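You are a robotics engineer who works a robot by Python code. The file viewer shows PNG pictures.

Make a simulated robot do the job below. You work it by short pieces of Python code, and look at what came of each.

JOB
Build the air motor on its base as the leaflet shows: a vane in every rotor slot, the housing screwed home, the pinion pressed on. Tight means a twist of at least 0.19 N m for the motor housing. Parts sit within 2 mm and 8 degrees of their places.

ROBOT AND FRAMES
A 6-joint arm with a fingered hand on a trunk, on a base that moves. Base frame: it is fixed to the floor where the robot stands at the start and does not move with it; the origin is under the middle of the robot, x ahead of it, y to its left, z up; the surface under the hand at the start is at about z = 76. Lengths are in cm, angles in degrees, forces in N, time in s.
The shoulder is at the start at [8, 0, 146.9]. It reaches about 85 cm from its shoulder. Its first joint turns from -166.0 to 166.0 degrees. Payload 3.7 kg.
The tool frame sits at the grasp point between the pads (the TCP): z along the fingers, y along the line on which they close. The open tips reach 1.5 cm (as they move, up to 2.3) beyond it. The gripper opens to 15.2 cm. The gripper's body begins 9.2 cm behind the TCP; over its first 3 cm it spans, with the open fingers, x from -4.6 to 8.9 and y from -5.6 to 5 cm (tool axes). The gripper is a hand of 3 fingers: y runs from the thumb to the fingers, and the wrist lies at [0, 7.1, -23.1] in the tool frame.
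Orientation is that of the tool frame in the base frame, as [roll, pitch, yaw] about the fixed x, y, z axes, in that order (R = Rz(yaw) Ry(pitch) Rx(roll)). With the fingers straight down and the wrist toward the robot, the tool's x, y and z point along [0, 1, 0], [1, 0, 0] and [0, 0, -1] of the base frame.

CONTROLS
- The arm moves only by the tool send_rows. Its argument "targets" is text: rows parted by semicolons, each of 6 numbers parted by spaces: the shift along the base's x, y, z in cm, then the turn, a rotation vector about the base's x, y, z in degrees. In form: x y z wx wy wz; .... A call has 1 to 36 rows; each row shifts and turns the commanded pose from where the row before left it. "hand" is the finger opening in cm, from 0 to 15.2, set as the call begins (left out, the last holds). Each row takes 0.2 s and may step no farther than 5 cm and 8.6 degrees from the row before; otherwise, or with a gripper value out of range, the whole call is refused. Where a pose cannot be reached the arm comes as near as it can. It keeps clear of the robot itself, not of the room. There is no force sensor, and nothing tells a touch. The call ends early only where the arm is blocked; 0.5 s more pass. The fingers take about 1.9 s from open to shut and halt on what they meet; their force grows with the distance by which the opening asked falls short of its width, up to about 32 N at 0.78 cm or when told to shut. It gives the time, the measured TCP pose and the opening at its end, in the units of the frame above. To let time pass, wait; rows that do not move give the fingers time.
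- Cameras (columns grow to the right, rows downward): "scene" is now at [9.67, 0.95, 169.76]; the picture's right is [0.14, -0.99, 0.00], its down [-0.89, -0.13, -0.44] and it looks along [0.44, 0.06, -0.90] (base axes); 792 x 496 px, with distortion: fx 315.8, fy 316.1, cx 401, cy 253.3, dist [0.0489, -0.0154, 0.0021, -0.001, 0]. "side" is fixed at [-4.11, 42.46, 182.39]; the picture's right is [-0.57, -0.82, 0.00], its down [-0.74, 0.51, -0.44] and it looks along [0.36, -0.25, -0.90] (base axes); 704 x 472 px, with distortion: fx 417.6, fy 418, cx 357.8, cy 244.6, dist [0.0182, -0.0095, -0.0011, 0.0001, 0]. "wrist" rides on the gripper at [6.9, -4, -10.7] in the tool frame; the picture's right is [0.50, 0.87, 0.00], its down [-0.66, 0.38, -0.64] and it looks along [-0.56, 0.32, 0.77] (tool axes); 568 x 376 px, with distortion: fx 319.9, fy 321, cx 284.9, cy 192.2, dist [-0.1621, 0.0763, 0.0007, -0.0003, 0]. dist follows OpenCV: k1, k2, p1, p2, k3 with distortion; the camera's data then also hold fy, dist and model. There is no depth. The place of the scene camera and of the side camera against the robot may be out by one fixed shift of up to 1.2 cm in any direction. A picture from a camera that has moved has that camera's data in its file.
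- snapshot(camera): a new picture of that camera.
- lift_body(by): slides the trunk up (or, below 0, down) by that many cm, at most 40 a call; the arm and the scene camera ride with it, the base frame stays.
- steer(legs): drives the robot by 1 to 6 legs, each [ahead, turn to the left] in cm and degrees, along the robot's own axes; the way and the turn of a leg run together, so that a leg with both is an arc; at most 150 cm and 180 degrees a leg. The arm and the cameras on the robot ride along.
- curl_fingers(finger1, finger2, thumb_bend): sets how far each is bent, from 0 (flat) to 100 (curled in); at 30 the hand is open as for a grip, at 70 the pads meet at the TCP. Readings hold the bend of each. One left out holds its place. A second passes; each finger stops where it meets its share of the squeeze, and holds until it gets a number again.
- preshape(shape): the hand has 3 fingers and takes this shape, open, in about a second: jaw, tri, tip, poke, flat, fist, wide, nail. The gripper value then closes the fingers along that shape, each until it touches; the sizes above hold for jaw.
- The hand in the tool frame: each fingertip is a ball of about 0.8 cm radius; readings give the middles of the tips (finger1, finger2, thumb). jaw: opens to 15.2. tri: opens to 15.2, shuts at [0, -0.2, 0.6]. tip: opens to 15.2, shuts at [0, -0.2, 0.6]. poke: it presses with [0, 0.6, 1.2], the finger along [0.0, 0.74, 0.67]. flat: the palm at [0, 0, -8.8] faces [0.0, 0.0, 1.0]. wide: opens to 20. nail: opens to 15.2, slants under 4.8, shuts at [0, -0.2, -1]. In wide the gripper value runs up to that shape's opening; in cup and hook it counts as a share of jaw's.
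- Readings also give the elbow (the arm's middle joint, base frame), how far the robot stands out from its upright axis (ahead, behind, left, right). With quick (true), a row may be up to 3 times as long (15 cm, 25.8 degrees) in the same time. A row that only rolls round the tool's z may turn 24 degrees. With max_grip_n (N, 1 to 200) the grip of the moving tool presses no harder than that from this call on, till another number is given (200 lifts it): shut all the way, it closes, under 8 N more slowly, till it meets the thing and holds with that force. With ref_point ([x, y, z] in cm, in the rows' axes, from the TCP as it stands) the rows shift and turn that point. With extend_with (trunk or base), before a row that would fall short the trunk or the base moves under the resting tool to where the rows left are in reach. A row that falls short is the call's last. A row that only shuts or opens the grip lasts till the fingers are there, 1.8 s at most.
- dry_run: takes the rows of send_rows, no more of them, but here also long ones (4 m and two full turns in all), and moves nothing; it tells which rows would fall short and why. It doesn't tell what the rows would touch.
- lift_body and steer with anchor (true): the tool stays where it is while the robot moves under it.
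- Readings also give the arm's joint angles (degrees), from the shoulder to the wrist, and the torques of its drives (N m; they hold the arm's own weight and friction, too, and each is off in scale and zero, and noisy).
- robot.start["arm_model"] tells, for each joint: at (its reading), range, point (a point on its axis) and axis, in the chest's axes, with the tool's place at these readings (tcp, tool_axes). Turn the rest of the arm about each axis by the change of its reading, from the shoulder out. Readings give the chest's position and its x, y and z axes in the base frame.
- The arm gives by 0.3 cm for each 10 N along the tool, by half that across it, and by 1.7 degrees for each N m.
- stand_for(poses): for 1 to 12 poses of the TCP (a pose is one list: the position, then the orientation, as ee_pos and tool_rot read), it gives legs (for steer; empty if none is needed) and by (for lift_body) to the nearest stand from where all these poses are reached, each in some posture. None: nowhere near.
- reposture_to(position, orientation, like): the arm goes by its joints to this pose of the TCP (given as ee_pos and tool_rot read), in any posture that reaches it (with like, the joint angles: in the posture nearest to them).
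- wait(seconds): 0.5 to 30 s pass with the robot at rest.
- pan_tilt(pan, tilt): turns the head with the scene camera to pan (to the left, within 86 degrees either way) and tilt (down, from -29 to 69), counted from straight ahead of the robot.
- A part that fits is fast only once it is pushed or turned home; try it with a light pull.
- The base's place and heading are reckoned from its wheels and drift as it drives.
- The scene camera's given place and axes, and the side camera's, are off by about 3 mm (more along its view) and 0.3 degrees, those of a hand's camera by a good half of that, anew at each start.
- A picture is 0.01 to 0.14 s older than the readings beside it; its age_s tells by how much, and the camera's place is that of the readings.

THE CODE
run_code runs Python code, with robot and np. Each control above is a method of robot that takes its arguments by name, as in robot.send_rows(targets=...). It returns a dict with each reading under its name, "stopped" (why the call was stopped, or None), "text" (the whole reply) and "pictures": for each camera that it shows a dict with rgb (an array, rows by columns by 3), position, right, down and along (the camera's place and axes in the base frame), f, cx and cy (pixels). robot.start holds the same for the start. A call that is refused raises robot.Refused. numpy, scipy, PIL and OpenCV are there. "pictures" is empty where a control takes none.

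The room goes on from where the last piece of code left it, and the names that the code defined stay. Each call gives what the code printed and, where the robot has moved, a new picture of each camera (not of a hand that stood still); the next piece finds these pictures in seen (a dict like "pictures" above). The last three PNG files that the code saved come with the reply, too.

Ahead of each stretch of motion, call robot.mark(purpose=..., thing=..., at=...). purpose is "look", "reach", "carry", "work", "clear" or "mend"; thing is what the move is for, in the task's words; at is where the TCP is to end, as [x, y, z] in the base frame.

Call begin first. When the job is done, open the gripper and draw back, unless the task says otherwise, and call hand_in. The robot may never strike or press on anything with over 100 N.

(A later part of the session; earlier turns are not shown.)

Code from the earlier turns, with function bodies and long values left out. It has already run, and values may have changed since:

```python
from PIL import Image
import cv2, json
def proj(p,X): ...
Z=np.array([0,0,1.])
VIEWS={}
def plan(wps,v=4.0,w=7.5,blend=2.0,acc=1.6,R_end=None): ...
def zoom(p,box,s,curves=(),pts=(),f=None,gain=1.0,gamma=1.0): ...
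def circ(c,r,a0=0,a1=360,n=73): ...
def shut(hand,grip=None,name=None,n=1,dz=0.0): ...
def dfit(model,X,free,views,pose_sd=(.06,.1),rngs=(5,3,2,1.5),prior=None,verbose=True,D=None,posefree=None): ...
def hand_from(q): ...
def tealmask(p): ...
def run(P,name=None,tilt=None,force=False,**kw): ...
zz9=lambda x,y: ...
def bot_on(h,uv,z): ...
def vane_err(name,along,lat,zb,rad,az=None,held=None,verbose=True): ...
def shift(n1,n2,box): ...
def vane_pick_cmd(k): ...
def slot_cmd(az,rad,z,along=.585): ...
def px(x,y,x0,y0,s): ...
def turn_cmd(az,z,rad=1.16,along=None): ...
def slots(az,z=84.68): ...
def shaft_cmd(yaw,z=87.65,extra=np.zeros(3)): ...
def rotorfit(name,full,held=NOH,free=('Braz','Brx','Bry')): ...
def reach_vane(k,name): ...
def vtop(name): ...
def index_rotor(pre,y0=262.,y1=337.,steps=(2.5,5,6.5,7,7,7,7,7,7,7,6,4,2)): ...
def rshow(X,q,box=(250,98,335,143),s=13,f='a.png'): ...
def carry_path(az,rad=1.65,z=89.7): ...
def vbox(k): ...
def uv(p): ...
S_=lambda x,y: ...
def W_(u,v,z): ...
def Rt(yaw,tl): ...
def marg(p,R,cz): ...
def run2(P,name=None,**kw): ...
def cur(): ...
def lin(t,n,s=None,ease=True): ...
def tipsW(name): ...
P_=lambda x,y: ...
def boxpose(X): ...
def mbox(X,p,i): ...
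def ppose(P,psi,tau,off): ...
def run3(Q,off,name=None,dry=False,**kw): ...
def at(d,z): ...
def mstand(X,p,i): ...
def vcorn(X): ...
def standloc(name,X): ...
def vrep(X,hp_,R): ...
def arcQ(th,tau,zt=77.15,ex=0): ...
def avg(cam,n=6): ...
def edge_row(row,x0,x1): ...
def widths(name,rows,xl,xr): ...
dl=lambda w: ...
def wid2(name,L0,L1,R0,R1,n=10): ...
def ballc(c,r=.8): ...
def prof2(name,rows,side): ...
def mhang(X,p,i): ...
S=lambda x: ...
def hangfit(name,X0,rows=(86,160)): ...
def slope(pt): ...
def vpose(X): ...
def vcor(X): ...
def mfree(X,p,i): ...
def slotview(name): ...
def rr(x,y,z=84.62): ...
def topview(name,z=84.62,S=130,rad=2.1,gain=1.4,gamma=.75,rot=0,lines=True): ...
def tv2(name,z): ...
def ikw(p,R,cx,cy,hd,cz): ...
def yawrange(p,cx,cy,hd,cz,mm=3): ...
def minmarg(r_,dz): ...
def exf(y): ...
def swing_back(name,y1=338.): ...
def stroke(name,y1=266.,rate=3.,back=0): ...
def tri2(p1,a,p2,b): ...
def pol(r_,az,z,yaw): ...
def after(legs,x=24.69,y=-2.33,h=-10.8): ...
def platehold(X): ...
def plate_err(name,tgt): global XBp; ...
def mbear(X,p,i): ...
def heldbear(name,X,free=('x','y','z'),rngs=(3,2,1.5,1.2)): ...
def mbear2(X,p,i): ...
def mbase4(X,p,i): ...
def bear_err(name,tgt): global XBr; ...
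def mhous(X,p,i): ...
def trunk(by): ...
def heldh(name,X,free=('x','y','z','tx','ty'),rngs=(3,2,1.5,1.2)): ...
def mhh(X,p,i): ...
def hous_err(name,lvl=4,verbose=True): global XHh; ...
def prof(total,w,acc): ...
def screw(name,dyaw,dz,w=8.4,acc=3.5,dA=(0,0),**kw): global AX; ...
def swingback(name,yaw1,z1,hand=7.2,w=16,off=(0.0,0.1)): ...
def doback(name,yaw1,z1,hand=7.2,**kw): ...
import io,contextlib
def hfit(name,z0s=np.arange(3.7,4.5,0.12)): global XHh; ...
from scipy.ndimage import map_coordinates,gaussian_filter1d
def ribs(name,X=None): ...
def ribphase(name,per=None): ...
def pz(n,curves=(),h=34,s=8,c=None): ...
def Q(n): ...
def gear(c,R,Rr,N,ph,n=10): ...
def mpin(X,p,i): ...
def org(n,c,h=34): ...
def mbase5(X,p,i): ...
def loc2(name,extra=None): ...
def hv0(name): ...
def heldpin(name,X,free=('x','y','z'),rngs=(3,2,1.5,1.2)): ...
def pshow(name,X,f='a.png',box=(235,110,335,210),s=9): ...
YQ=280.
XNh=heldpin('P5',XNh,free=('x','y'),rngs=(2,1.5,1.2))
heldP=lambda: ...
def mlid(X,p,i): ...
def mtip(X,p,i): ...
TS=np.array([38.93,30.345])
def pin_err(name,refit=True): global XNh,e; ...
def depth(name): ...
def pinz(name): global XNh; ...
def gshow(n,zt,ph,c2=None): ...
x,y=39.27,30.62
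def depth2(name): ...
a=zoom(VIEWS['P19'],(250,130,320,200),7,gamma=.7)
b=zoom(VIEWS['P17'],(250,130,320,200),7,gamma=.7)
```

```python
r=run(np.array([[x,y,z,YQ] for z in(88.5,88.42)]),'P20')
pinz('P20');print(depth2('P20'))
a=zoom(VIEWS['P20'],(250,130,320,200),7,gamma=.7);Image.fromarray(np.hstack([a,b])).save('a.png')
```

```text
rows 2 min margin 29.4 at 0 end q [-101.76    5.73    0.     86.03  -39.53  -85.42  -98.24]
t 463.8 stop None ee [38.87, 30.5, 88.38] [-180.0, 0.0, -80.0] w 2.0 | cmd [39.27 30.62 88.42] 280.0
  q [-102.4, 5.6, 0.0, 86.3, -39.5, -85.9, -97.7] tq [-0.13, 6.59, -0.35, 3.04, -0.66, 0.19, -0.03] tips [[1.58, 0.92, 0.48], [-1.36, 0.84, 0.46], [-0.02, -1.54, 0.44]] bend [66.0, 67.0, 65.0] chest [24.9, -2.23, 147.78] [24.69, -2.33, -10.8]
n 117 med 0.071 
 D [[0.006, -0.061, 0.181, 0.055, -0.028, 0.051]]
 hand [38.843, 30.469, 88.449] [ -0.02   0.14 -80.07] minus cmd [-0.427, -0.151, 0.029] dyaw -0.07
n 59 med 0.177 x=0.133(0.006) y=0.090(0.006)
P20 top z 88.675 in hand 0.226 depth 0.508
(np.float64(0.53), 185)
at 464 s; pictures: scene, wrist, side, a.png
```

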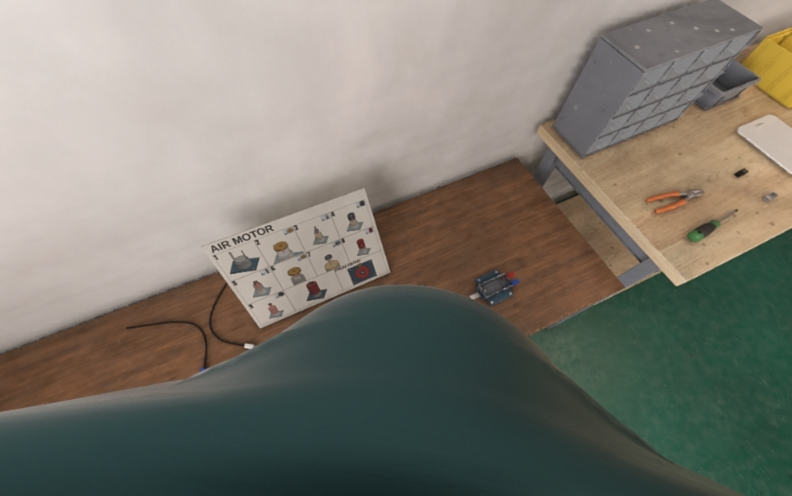

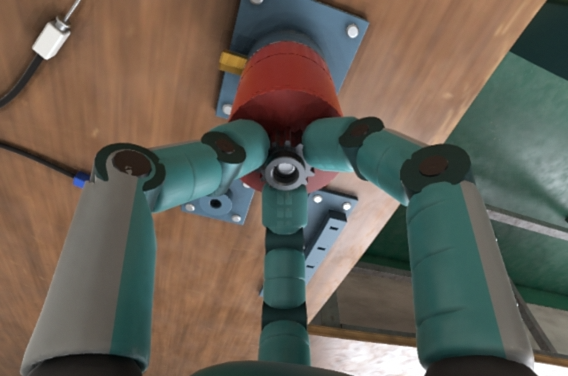

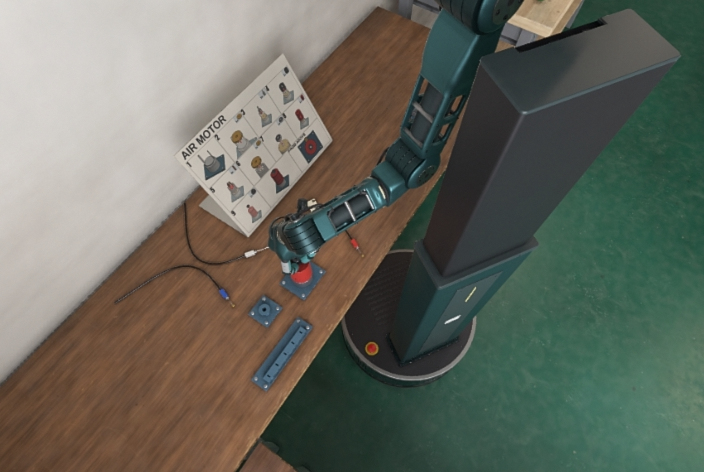

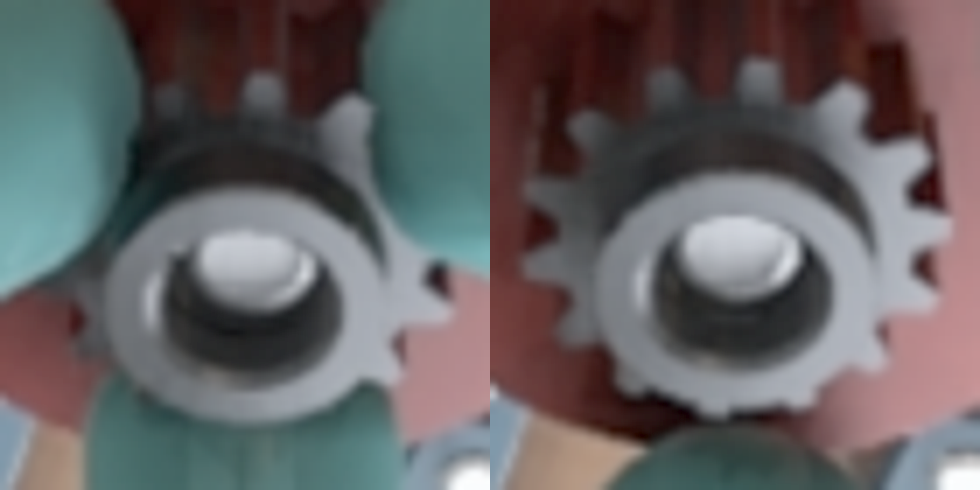

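```python
robot.mark(purpose='work',thing='pinion',at=[39.27,30.62,87.4])
r=run(np.array([[x,y,z,YQ] for z in(88.3,88.0,87.65,87.35,87.3)]),'P21',hand=0,max_grip_n=32)
XNh['z']+=0.15;pinz('P21');print(depth2('P21'))
a=zoom(VIEWS['P21'],(250,135,320,205),7,gamma=.7);Image.fromarray(np.hstack([a,b])).save('a.png')
```

```text
rows 5 min margin 29.8 at 0 end q [-101.78    5.97    0.     83.27  -39.69  -83.5   -96.62]
t 465.0 stop None ee [39.07, 30.38, 88.19] [-179.6, 0.3, -80.1] w 2.13 | cmd [39.27 30.62 87.3 ] 280.0
  q [-102.5, 5.8, 0.0, 85.2, -39.9, -85.1, -96.9] tq [0.01, 1.08, -0.44, -0.95, 1.11, 0.61, 0.13] tips [[1.44, 0.74, 0.4], [-1.25, 0.69, 0.39], [0.01, -1.46, 0.41]] bend [66.0, 68.0, 65.0] chest [24.93, -2.61, 147.94] [24.69, -2.33, -10.8]
n 119 med 0.076 
 D [[-0.04, -0.108, -0.099, 0.06, -0.066, -0.021]]
 hand [38.899, 30.485, 88.264] [  0.35   0.55 -80.14] minus cmd [-0.371, -0.135, 0.964] dyaw -0.14
n 59 med 0.173 x=0.140(0.006) y=0.041(0.006)
P21 top z 88.533 in hand 0.271 depth 0.407
(np.float64(0.39), 203)
at 465 s; pictures: scene, wrist, side, a.png
```

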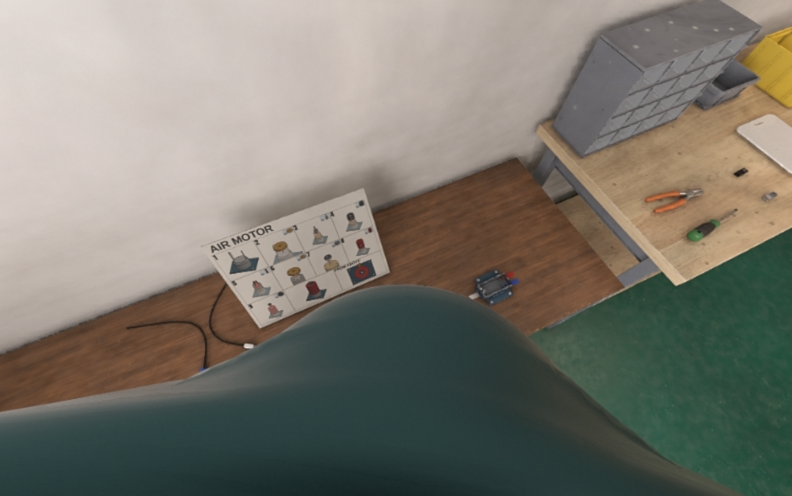

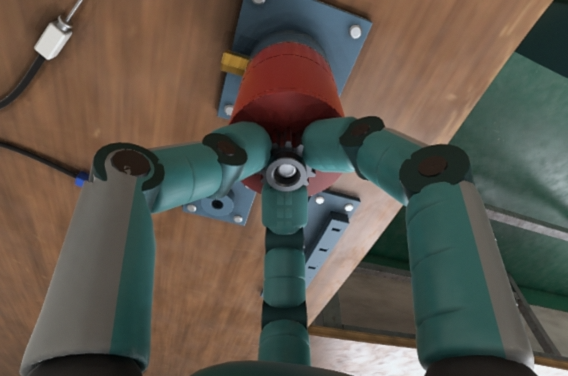

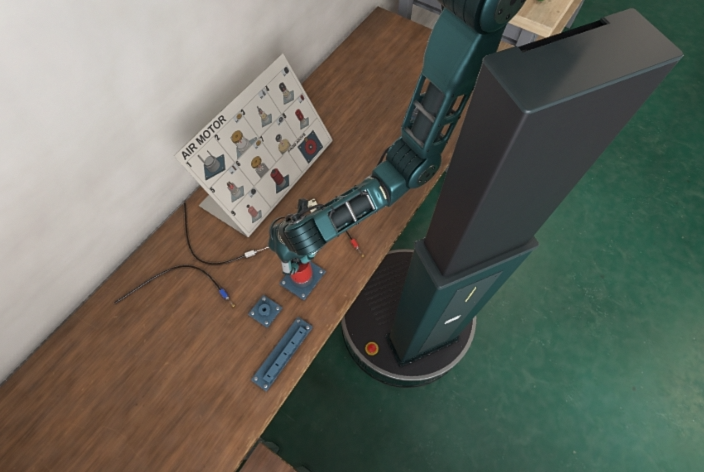

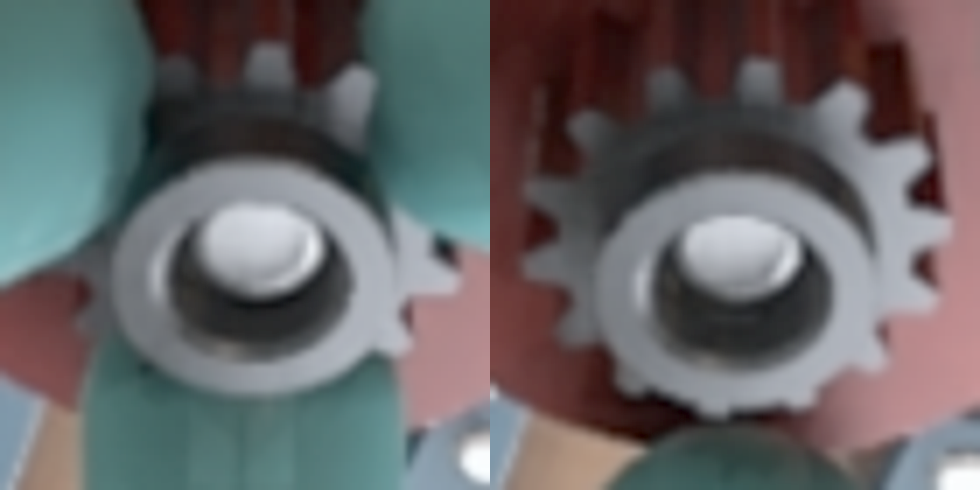

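```python
r=run(np.array([[x,y,z,YQ] for z in(87.55,87.95,88.3,88.52,88.62)]),'P22',hand=0,max_grip_n=14)
XNh['z']-=0.1;pinz('P22');print(depth2('P22'))
a2=zoom(VIEWS['P22'],(250,135,320,205),7,gamma=.7);Image.fromarray(np.hstack([a2,a])).save('a.png')
```

```text
rows 5 min margin 29.6 at 4 end q [-101.88    6.24    0.     85.28  -39.49  -85.43  -98.09]
t 466.3 stop None ee [39.0, 30.4, 88.66] [180.0, 0.0, -80.1] w 2.04 | cmd [39.27 30.62 88.62] 280.0
  q [-102.3, 5.5, 0.0, 86.9, -39.5, -86.3, -98.2] tq [-0.02, 5.86, -0.49, 3.04, -0.66, 0.05, -0.08] tips [[1.48, 0.95, 0.49], [-1.26, 0.69, 0.47], [0.0, -1.63, 0.58]] bend [66.0, 67.0, 65.0] chest [24.93, -2.34, 147.64] [24.69, -2.33, -10.8]
n 120 med 0.083 
 D [[-0.044, 0.008, -0.01, 0.058, -0.036, -0.051]]
 hand [38.92, 30.438, 88.694] [ -0.04   0.09 -80.06] minus cmd [-0.35, -0.182, 0.074] dyaw -0.06
n 61 med 0.199 x=0.081(0.006) y=0.040(0.007)
P22 top z 88.744 in hand 0.050 depth 0.594
(np.float64(1.3), 49)
at 466 s; pictures: scene, wrist, side, a.png
```

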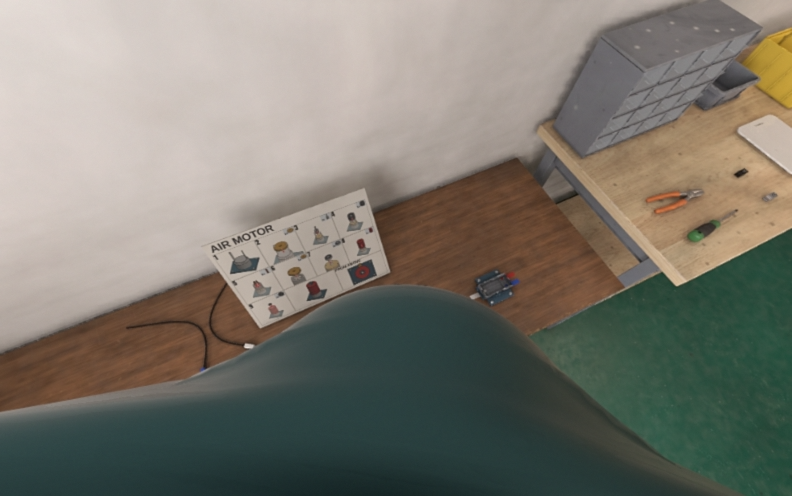

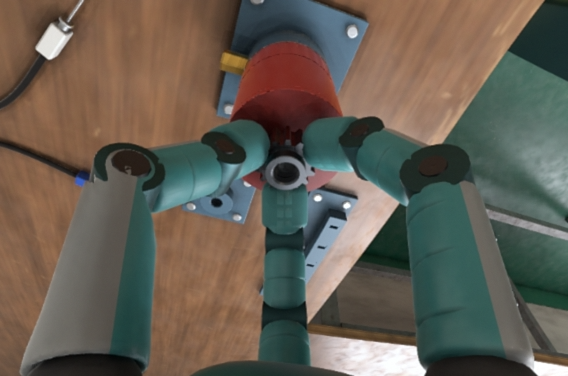

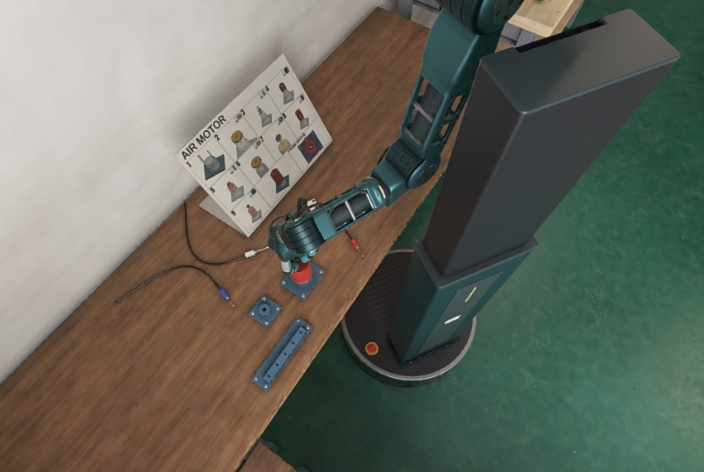

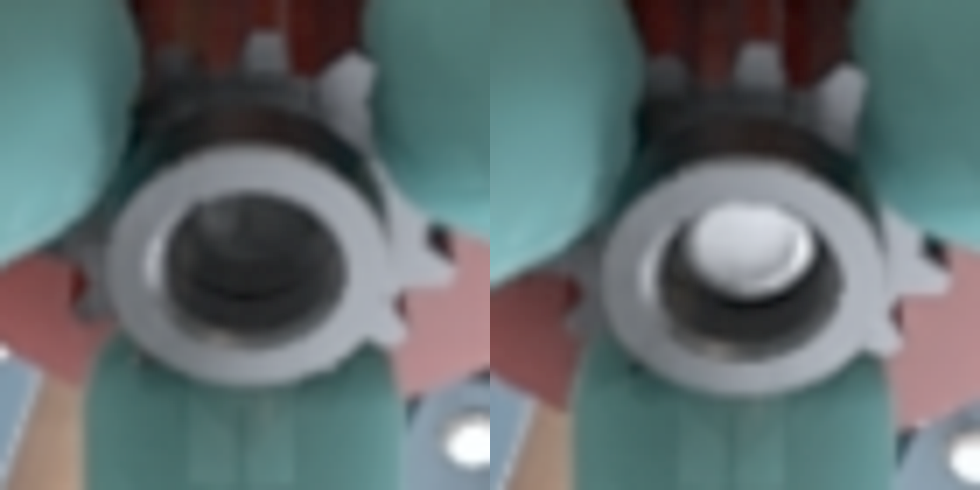

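```python
def rect(name,zh,S=330,half=1.4,plane=0.0):
    """view rectified onto the plane of the hub's top (hand frame), camera side up"""
    global XNh
    h=hv0(name);X=dfit(mpin,dict(XNh,x=.12,y=.07,z=zh),['x','y'],[h],pose_sd=None,rngs=(4,3,2,1.5,1.2),verbose=False)
    c=np.array([X['x'],X['y'],X['z']]);ca=np.array([np.cos(np.radians(30)),np.sin(np.radians(30)),0]);cl=np.cross(ca,Z)
    t=np.linspace(-half,half,S);A,B=np.meshgrid(t,t);Pw=c+A[...,None]*cl-B[...,None]*ca;u=proj(h,Pw.reshape(-1,3))
    im=np.stack([map_coordinates(h['rgb'][...,k].astype(float),[u[:,1],u[:,0]],order=3).reshape(S,S) for k in range(3)],-1)
    C=np.array(h['position'])-c;tn=np.hypot(C[0],C[1])/C[2]
    g=im.mean(2)[:,S//2-12:S//2+12].mean(1);sel=(t>-.3)&(t<.42);k=np.argmin(np.where(sel,np.gradient(g),0))
    im=np.clip(255*(np.clip(im,0,255)/255)**.7,0,255).astype(np.uint8).copy()
    T=lambda v:int(round((v+half)/(2*half)*(S-1)))
    cv2.circle(im,(T(0),T(0)),T(.823)-T(0),(0,255,0),1)
    for d_,col in((.5,(255,255,0)),(.4,(255,0,255))): cv2.ellipse(im,(T(0),T(-d_*tn)),(T(.36)-T(0),)*2,0,60,120,col,1)
    cv2.putText(im,'%s d=%.2f'%(name,(.36-t[k])/tn),(3,16),0,.55,(255,255,0),1);return im
L=[('P9',.04),('P10',.18),('P11',.32),('P12',.05),('P13',-2.05),('P16',-4.45),('P17',.05),('P19',.18),('P20',.2),('P21',.27),('P22',.15),('P18',.18)]
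ims=[rect(*l) for l in L]
Image.fromarray(np.vstack([np.hstack(ims[i:i+4]) for i in(0,4,8)])).save('a.png')
```

```text
at 466 s; pictures: a.png
```

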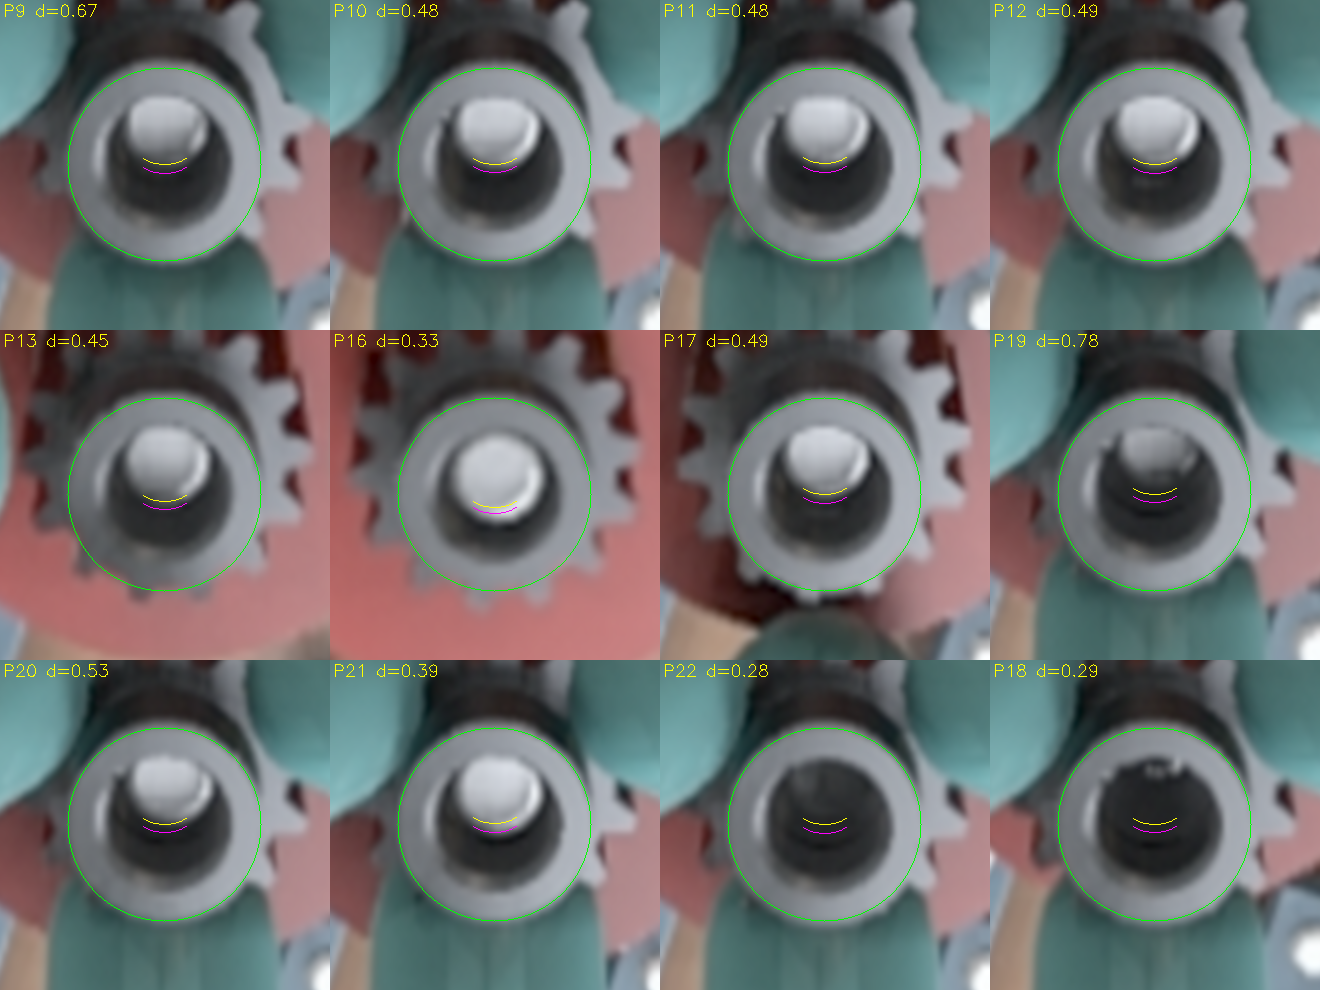

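```python
def mlid2(X,p,i):
    c=np.array([X['x'],X['y'],X['z']]);ca=310
    return [(circ(c-Z*.02,2.83,ca-60,ca+60,40),dict(thr=2)),(circ(c-Z*.02,2.85,ca+75,ca+285,90),dict(thr=3)),(circ(c-Z*7.31,2.825,ca-60,ca+60,40),dict(thr=3,w=.01))]
for n,zh in [('P9',.04),('P10',.18),('P11',.32),('P12',.05),('P13',-2.05),('P16',-4.45),('P17',.05),('P19',.18),('P20',.2),('P21',.27),('P22',.15),('P18',.18)]:
    q=Q(n);hp_,R=hand_from(VIEWS[n]['q']);q['mask']=cv2.dilate(tealmask(q).astype(np.uint8),np.ones((3,3),np.uint8))>0
    m=np.zeros(q['mask'].shape,np.uint8);pts=np.vstack([circ(np.r_[TS,z],1.4,0,360,24) for z in(86.9,88.3)]+[circ(np.r_[TS,88.9],1.0,0,360,24)])
    cv2.fillConvexPoly(m,cv2.convexHull(np.round(proj(q,pts)).astype(np.int32)),1);q['mask']|=m>0
    bb=io.StringIO()
    with contextlib.redirect_stdout(bb): L_=dfit(mlid2,dict(x=38.935,y=30.29,z=86.82),['x','y'],[q],pose_sd=None,rngs=(1.5,1.2))
    h=hv0(n);X=dfit(mpin,dict(XNh,x=.12,y=.07,z=zh),['x','y'],[h],pose_sd=None,rngs=(4,3,2,1.5,1.2),verbose=False)
    w_=hp_+R@np.array([X['x'],X['y'],X['z']]);C=np.array(q['position']);w2=C+(w_-C)*(88.6-C[2])/(w_[2]-C[2])
    dv=w2[:2]-[L_['x'],L_['y']];ca=np.array([np.cos(np.radians(310)),np.sin(np.radians(310))]);tn=np.hypot(*(C-w2)[:2])/(C-w2)[2]
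    print(n,bb.getvalue().strip()[:16],'lid',np.round([L_['x'],L_['y']],3),'ring at z=88.6 rel lid: toward cam %.3f side %.3f'%(dv@ca,dv@[ca[1],-ca[0]]),'=> z if centred %.3f'%(88.6-(dv@ca)/tn))
```

```text
P9 n 74 med 0.134 x lid [38.92 30.28] ring at z=88.6 rel lid: toward cam -0.057 side -0.031 => z if centred 88.678
P10 n 79 med 0.130 x lid [38.94 30.26] ring at z=88.6 rel lid: toward cam -0.046 side -0.043 => z if centred 88.661
P11 n 81 med 0.126 x lid [38.95 30.26] ring at z=88.6 rel lid: toward cam -0.068 side -0.036 => z if centred 88.689
P12 n 68 med 0.196 x lid [38.94 30.29] ring at z=88.6 rel lid: toward cam -0.155 side -0.045 => z if centred 88.809
P13 n 86 med 0.141 x lid [38.95 30.29] ring at z=88.6 rel lid: toward cam -0.091 side -0.059 => z if centred 88.746
P16 n 140 med 0.107  lid [38.94 30.3 ] ring at z=88.6 rel lid: toward cam 0.064 side -0.029 => z if centred 88.478
P17 n 92 med 0.082 x lid [38.96 30.28] ring at z=88.6 rel lid: toward cam -0.051 side -0.068 => z if centred 88.669
P19 n 72 med 0.123 x lid [38.94 30.29] ring at z=88.6 rel lid: toward cam -0.147 side -0.025 => z if centred 88.797
P20 n 71 med 0.127 x lid [38.93 30.29] ring at z=88.6 rel lid: toward cam -0.094 side -0.059 => z if centred 88.725
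P21 n 75 med 0.184 x lid [38.95 30.28] ring at z=88.6 rel lid: toward cam 0.001 side -0.055 => z if centred 88.599
P22 n 62 med 0.187 x lid [38.94 30.31] ring at z=88.6 rel lid: toward cam -0.135 side -0.064 => z if centred 88.781
P18 n 62 med 0.231 x lid [38.94 30.3 ] ring at z=88.6 rel lid: toward cam -0.565 side -0.018 => z if centred 89.354
at 466 s; pictures: none, as the robot has not moved
```

```python
robot.mark(purpose='mend',thing='pinion',at=[39.25,30.62,88.05])
def meas(n,zh):
    hp_,R=loc2(n,heldP())
    q=Q(n);q['mask']=cv2.dilate(tealmask(q).astype(np.uint8),np.ones((3,3),np.uint8))>0
    m=np.zeros(q['mask'].shape,np.uint8);pts=np.vstack([circ(np.r_[TS,z],1.4,0,360,24) for z in(86.9,88.3)]+[circ(np.r_[TS,88.9],1.0,0,360,24)])
    cv2.fillConvexPoly(m,cv2.convexHull(np.round(proj(q,pts)).astype(np.int32)),1);q['mask']|=m>0
    L_=dfit(mlid2,dict(x=38.935,y=30.29,z=86.82),['x','y'],[q],pose_sd=None,rngs=(1.5,1.2),verbose=False)
    h=hv0(n);X=dfit(mpin,dict(XNh,x=.12,y=.07,z=zh),['x','y'],[h],pose_sd=None,rngs=(4,3,2,1.5,1.2),verbose=False)
    w_=hp_+R@np.array([X['x'],X['y'],X['z']]);C=np.array(q['position']);w2=C+(w_-C)*(88.6-C[2])/(w_[2]-C[2])
    dv=w2[:2]-[L_['x'],L_['y']];az=np.radians(VIEWS[n]['cmd'][1]+30);ca=np.array([np.cos(az),np.sin(az)]);tn=np.hypot(*(C-w2)[:2])/(C-w2)[2]
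    print(n,'toward cam %.3f side %.3f'%(dv@ca,dv@[ca[1],-ca[0]]),'=> z if centred %.3f'%(88.6-(dv@ca)/tn));return rect(n,zh)
x,y=39.24,30.62
r=run(np.array([[x,y,z,YQ] for z in(88.52,88.42,88.32,88.22,88.12,88.05)]),'P23')
XNh['z']=.22
Image.fromarray(np.hstack([meas('P23',.24),rect('P10',.18),rect('P21',.27)])).save('a.png')
```

```text
rows 6 min margin 29.1 at 0 end q [-101.88    5.96    0.     85.23  -39.57  -85.07  -97.79]
t 467.6 stop None ee [38.95, 30.51, 88.39] [-179.9, 0.1, -80.1] w 2.04 | cmd [39.24 30.62 88.05] 280.0
  q [-102.5, 5.6, 0.0, 85.9, -39.7, -85.7, -97.4] tq [-0.31, 5.8, -0.4, 2.09, -0.37, 0.26, 0.04] tips [[1.48, 0.95, 0.49], [-1.26, 0.69, 0.47], [0.0, -1.63, 0.58]] bend [66.0, 67.0, 65.0] chest [24.97, -2.3, 147.77] [24.69, -2.33, -10.8]
n 116 med 0.070 
 D [[-0.088, 0.009, 0.083, 0.091, -0.052, -0.004]]
 hand [38.858, 30.449, 88.36] [  0.13   0.21 -80.11] minus cmd [-0.382, -0.171, 0.31] dyaw -0.11
P23 toward cam 0.015 side -0.023 => z if centred 88.579
at 468 s; pictures: scene, wrist, side, a.png
```

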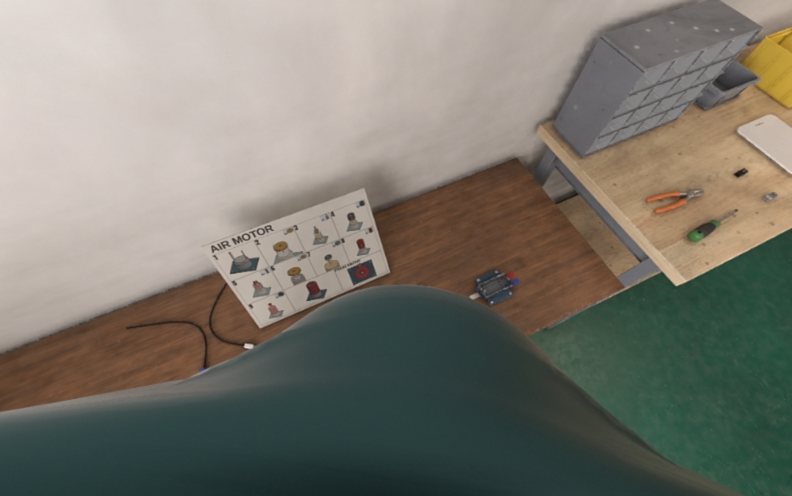

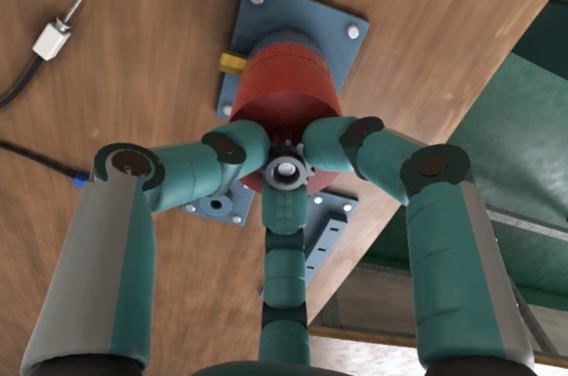

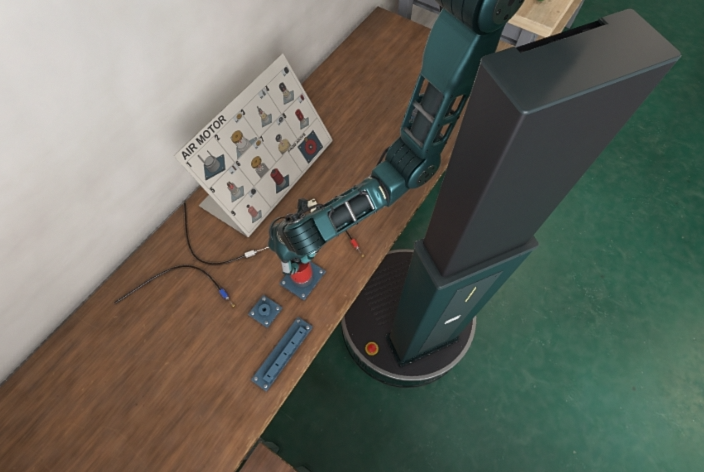

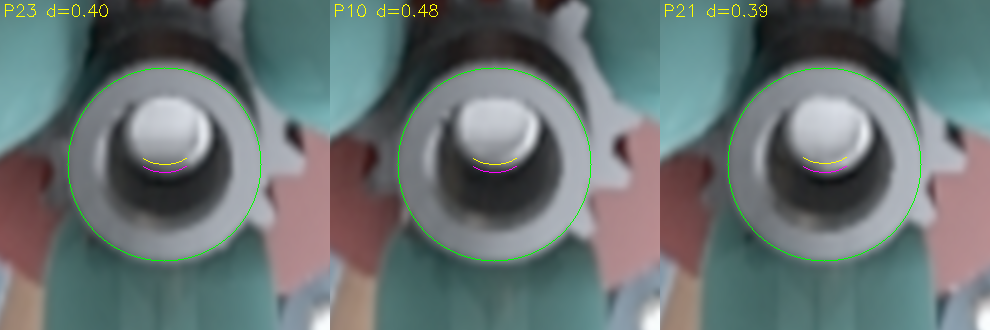

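```python
r=run(np.array([[x,y,z,YQ] for z in(88.3,88.3,88.5,88.68)]),'P24',hand=3.0)
XNh['z']=-.15
i1=meas('P24',-.15)
Image.fromarray(np.hstack([i1,rect('P17',.05),rect('P23',.24)])).save('a.png')
```

```text
rows 4 min margin 29.0 at 3 end q [-101.96    5.77    0.     86.52  -39.51  -86.    -98.45]
t 468.9 stop None ee [39.01, 30.56, 88.74] [180.0, 0.0, -80.1] w 3.03 | cmd [39.24 30.62 88.68] 280.0
  q [-102.4, 5.6, 0.0, 87.0, -39.5, -86.5, -98.1] tq [-0.18, 6.16, -0.51, 2.77, -0.61, 0.24, -0.05] tips [[1.9, 1.11, 0.67], [-1.89, 1.16, 0.64], [0.02, -2.24, 0.59]] bend [63.0, 63.0, 62.0] chest [25.04, -2.4, 147.74] [24.69, -2.33, -10.8]
n 130 med 0.070 
 D [[0.032, 0.047, 0.004, 0.017, -0.004, -0.022]]
 hand [38.832, 30.467, 88.742] [ -0.02   0.14 -80.08] minus cmd [-0.408, -0.153, 0.062] dyaw -0.08
P24 toward cam -0.072 side -0.003 => z if centred 88.700
at 469 s; pictures: scene, wrist, side, a.png
```

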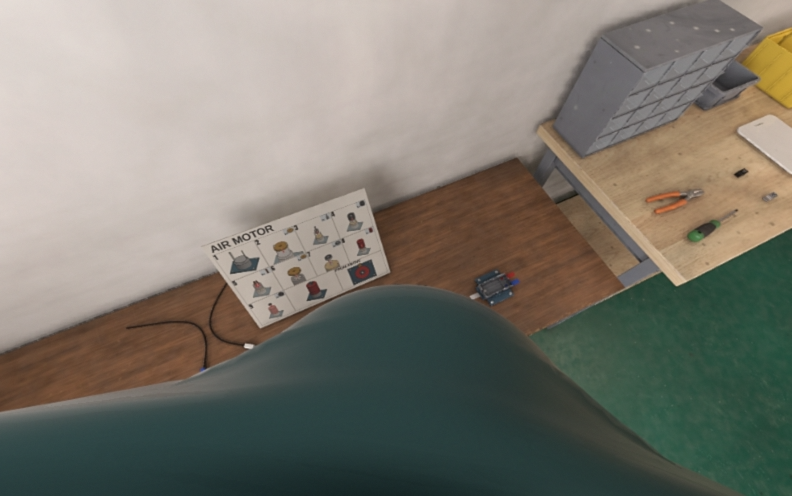

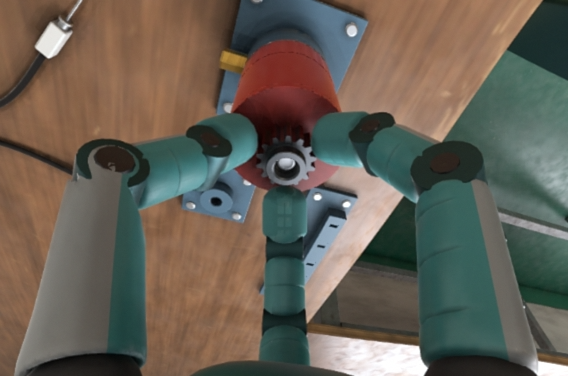

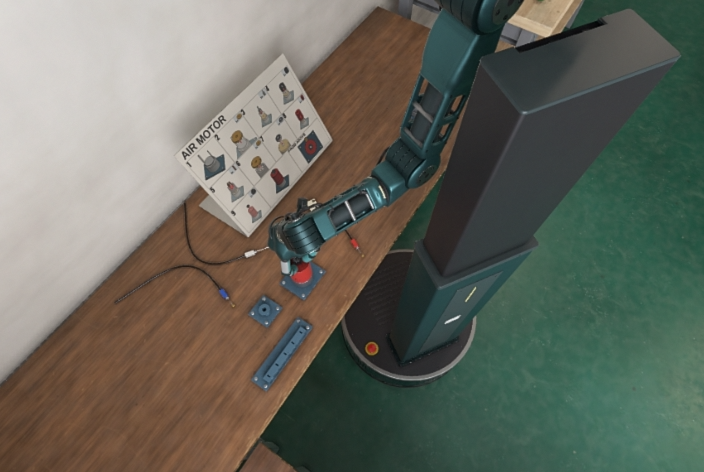

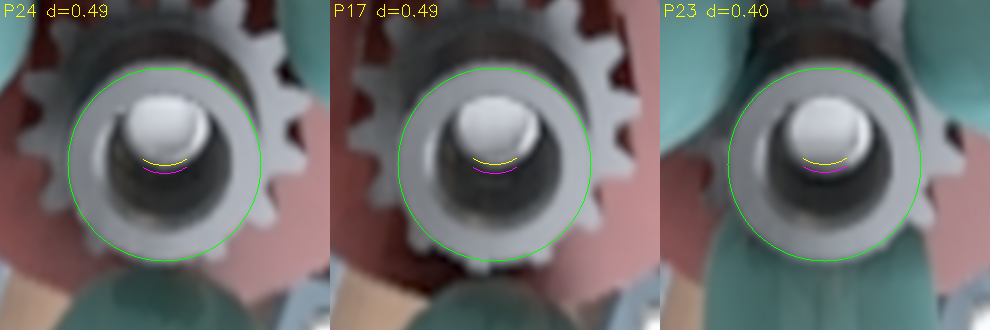

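```python
robot.mark(purpose='work',thing='pinion',at=[39.27,30.62,88.1])
x,y=39.26,30.62
r=run(np.array([[x,y,z,YQ] for z in(88.64,88.64)]),'P25',hand=0,max_grip_n=10)
i0=meas('P25',-.03)
r=run(np.array([[x,y,z,YQ] for z in(88.5,88.3,88.15,88.08)]),'P26')
i1=meas('P26',.1)
Image.fromarray(np.hstack([i0,i1,rect('P10',.18)])).save('a.png')
```

```text
rows 2 min margin 29.0 at 0 end q [-102.03    5.98    0.     86.28  -39.53  -85.98  -98.35]
t 470.5 stop None ee [39.01, 30.57, 88.7] [180.0, 0.0, -80.1] w 2.02 | cmd [39.26 30.62 88.64] 280.0
  q [-102.5, 5.6, 0.0, 86.9, -39.5, -86.4, -98.1] tq [-0.18, 6.79, -0.3, 3.28, -0.71, 0.07, -0.06] tips [[1.7, 1.0, 0.66], [-1.51, 0.77, 0.63], [0.02, -1.87, 0.64]] bend [64.0, 66.0, 64.0] chest [25.04, -2.39, 147.74] [24.69, -2.33, -10.8]
n 128 med 0.071 
 D [[0.025, 0.04, 0.004, 0.029, -0.015, -0.026]]
 hand [38.835, 30.479, 88.72] [ -0.01   0.13 -80.07] minus cmd [-0.425, -0.141, 0.08] dyaw -0.07
P25 toward cam -0.074 side -0.030 => z if centred 88.702
rows 4 min margin 29.3 at 0 end q [-102.03    6.07    0.     84.95  -39.6   -85.02  -97.56]
t 472.0 stop None ee [39.07, 30.57, 88.63] [-179.9, 0.2, -79.9] w 2.13 | cmd [39.26 30.62 88.08] 280.0
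  q [-102.5, 5.8, 0.0, 86.1, -39.7, -85.9, -97.7] tq [-0.29, 4.73, -0.51, 1.79, -0.06, 0.58, 0.11] tips [[1.7, 1.0, 0.66], [-1.37, 0.78, 0.57], [0.03, -1.79, 0.52]] bend [64.0, 66.0, 64.0] chest [24.9, -2.43, 147.72] [24.69, -2.33, -10.8]
n 114 med 0.065 
 D [[-0.103, -0.036, 0.046, 0.007, 0.012, -0.096]]
 hand [38.835, 30.547, 88.519] [  0.17   0.29 -80.07] minus cmd [-0.425, -0.073, 0.439] dyaw -0.07
P26 toward cam -0.093 side -0.047 => z if centred 88.726
at 472 s; pictures: scene, wrist, side, a.png
```

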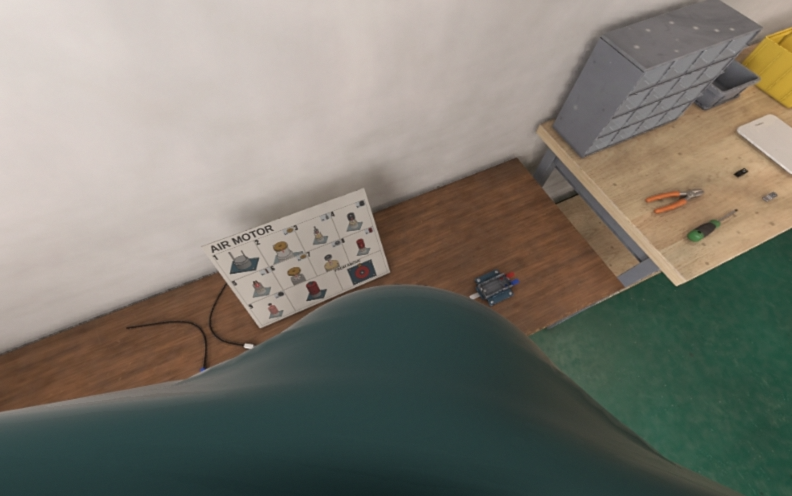

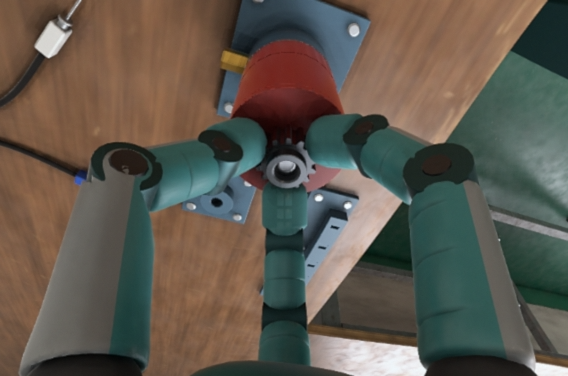

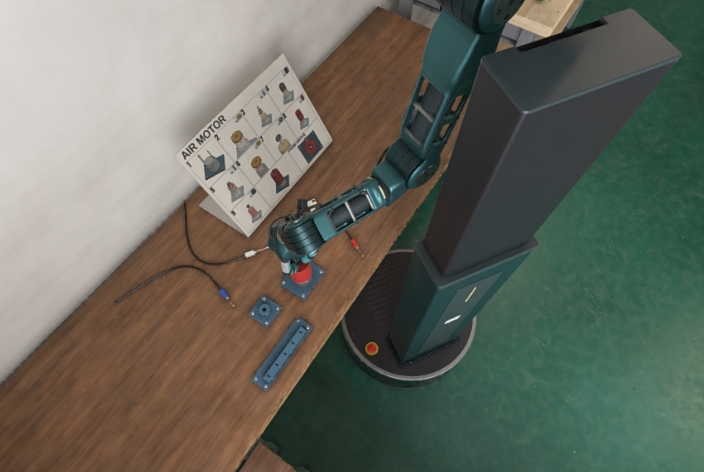

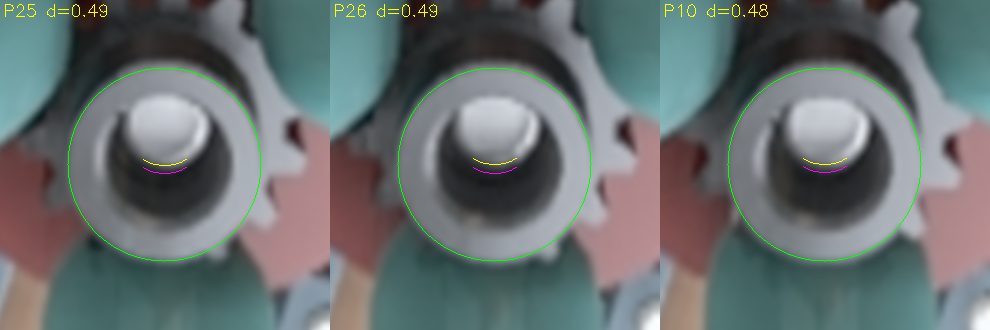

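```python
r=run(np.array([[x,y,z,YQ] for z in(88.25,88.5,88.7,88.83,88.9)]),'P27')
i1=meas('P27',-.03)
Image.fromarray(np.hstack([i1,rect('P12',.05),rect('P22',.15)])).save('a.png')
```

```text
rows 5 min margin 28.7 at 4 end q [-101.81    5.93    0.     86.88  -39.47  -86.31  -98.91]
t 473.5 stop None ee [38.96, 30.41, 88.82] [179.9, 0.0, -80.1] w 1.95 | cmd [39.26 30.62 88.9 ] 280.0
  q [-102.4, 5.5, 0.0, 87.4, -39.5, -86.7, -98.4] tq [-0.19, 7.87, -0.4, 3.66, -1.06, 0.06, -0.08] tips [[1.7, 1.0, 0.66], [-1.37, 0.78, 0.57], [0.03, -1.79, 0.52]] bend [64.0, 66.0, 65.0] chest [25.01, -2.17, 147.84] [24.69, -2.33, -10.8]
n 117 med 0.076 
 D [[0.048, 0.122, 0.058, 0.05, -0.016, -0.012]]
 hand [38.851, 30.49, 88.862] [ -0.06   0.08 -80.07] minus cmd [-0.409, -0.13, -0.038] dyaw -0.07
P27 toward cam -0.151 side -0.048 => z if centred 88.808
at 473 s; pictures: scene, wrist, side, a.png
```

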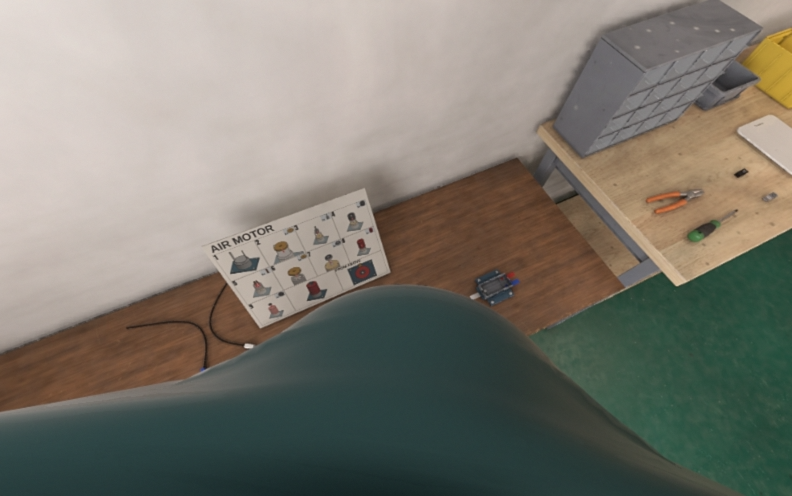

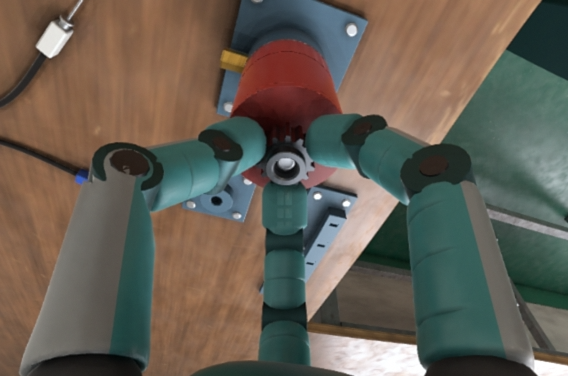

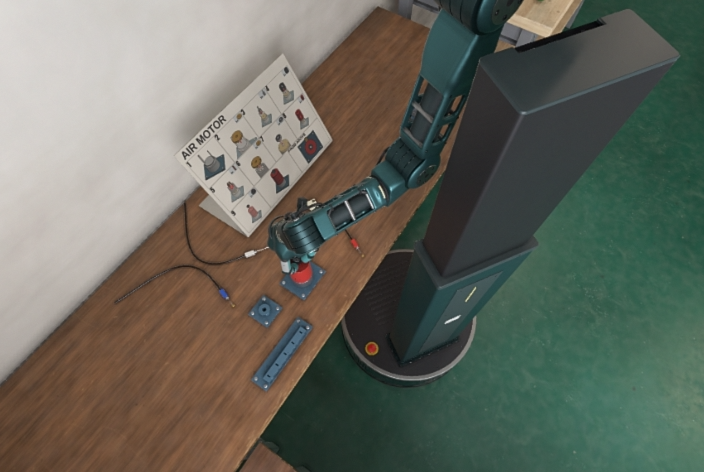

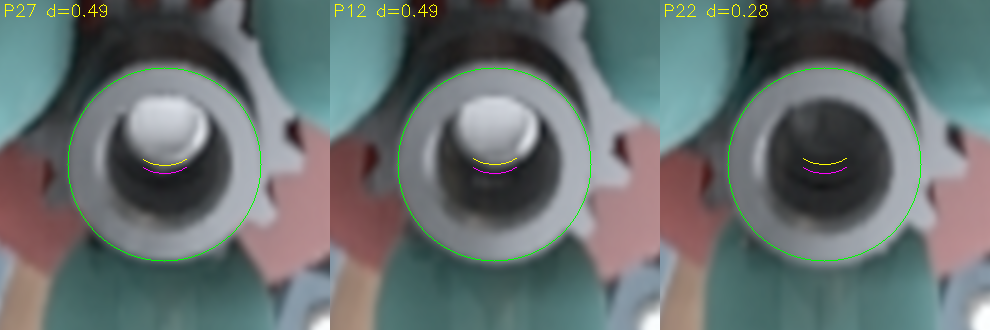

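```python
r=run(np.array([[x,y,z,YQ] for z in(88.75,88.5,88.38)]),'P28')
i0=meas('P28',.1)
robot.mark(purpose='clear',thing='pinion',at=[39.3,30.6,93.0])
r=run(np.array([[x,y,z,YQ] for z in(88.5,88.55,88.8,89.6,91.0,92.4,93.0)]),'P29',hand=7.0)
XNh['z']=-4.4
i1=meas('P29',-4.35)
Image.fromarray(np.hstack([i0,i1,rect('P16',-4.45)])).save('a.png')
```

```text
rows 3 min margin 29.0 at 0 end q [-101.98    5.68    0.     85.92  -39.57  -85.41  -97.95]
t 474.6 stop None ee [38.9, 30.55, 88.73] [180.0, 0.1, -80.0] w 1.99 | cmd [39.26 30.62 88.38] 280.0
  q [-102.4, 5.7, 0.0, 86.5, -39.6, -86.1, -98.0] tq [-0.05, 5.95, -0.49, 2.28, -0.56, 0.34, 0.02] tips [[1.7, 1.0, 0.66], [-1.37, 0.78, 0.57], [0.03, -1.79, 0.52]] bend [64.0, 66.0, 65.0] chest [24.98, -2.41, 147.88] [24.69, -2.33, -10.8]
n 118 med 0.069 
 D [[0.081, -0.089, 0.04, 0.035, -0.035, 0.009]]
 hand [38.858, 30.524, 88.622] [  0.     0.27 -80.06] minus cmd [-0.402, -0.096, 0.242] dyaw -0.06
P28 toward cam -0.093 side -0.063 => z if centred 88.726
rows 7 min margin 22.0 at 6 end q [-101.94    5.88    0.     95.54  -39.46  -93.02 -104.26]
t 476.4 stop None ee [39.0, 30.45, 93.01] [180.0, 0.1, -80.1] w 6.84 | cmd [39.26 30.62 93.  ] 280.0
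  q [-102.3, 5.5, 0.0, 96.6, -39.5, -93.7, -104.3] tq [-0.11, 6.6, -0.32, 2.71, -0.6, 0.14, -0.07] tips [[3.58, 2.11, 0.72], [-3.83, 2.18, 0.67], [-0.03, -4.34, 0.65]] bend [52.0, 52.0, 52.0] chest [25.0, -2.37, 147.88] [24.69, -2.33, -10.8]
n 167 med 0.097 
 D [[0.034, 0.113, -0.058, 0.066, -0.056, -0.032]]
 hand [38.892, 30.479, 93.138] [  0.02   0.15 -80.1 ] minus cmd [-0.368, -0.141, 0.138] dyaw -0.10
P29 toward cam -0.067 side -0.037 => z if centred 88.728
at 476 s; pictures: scene, wrist, side, a.png
```

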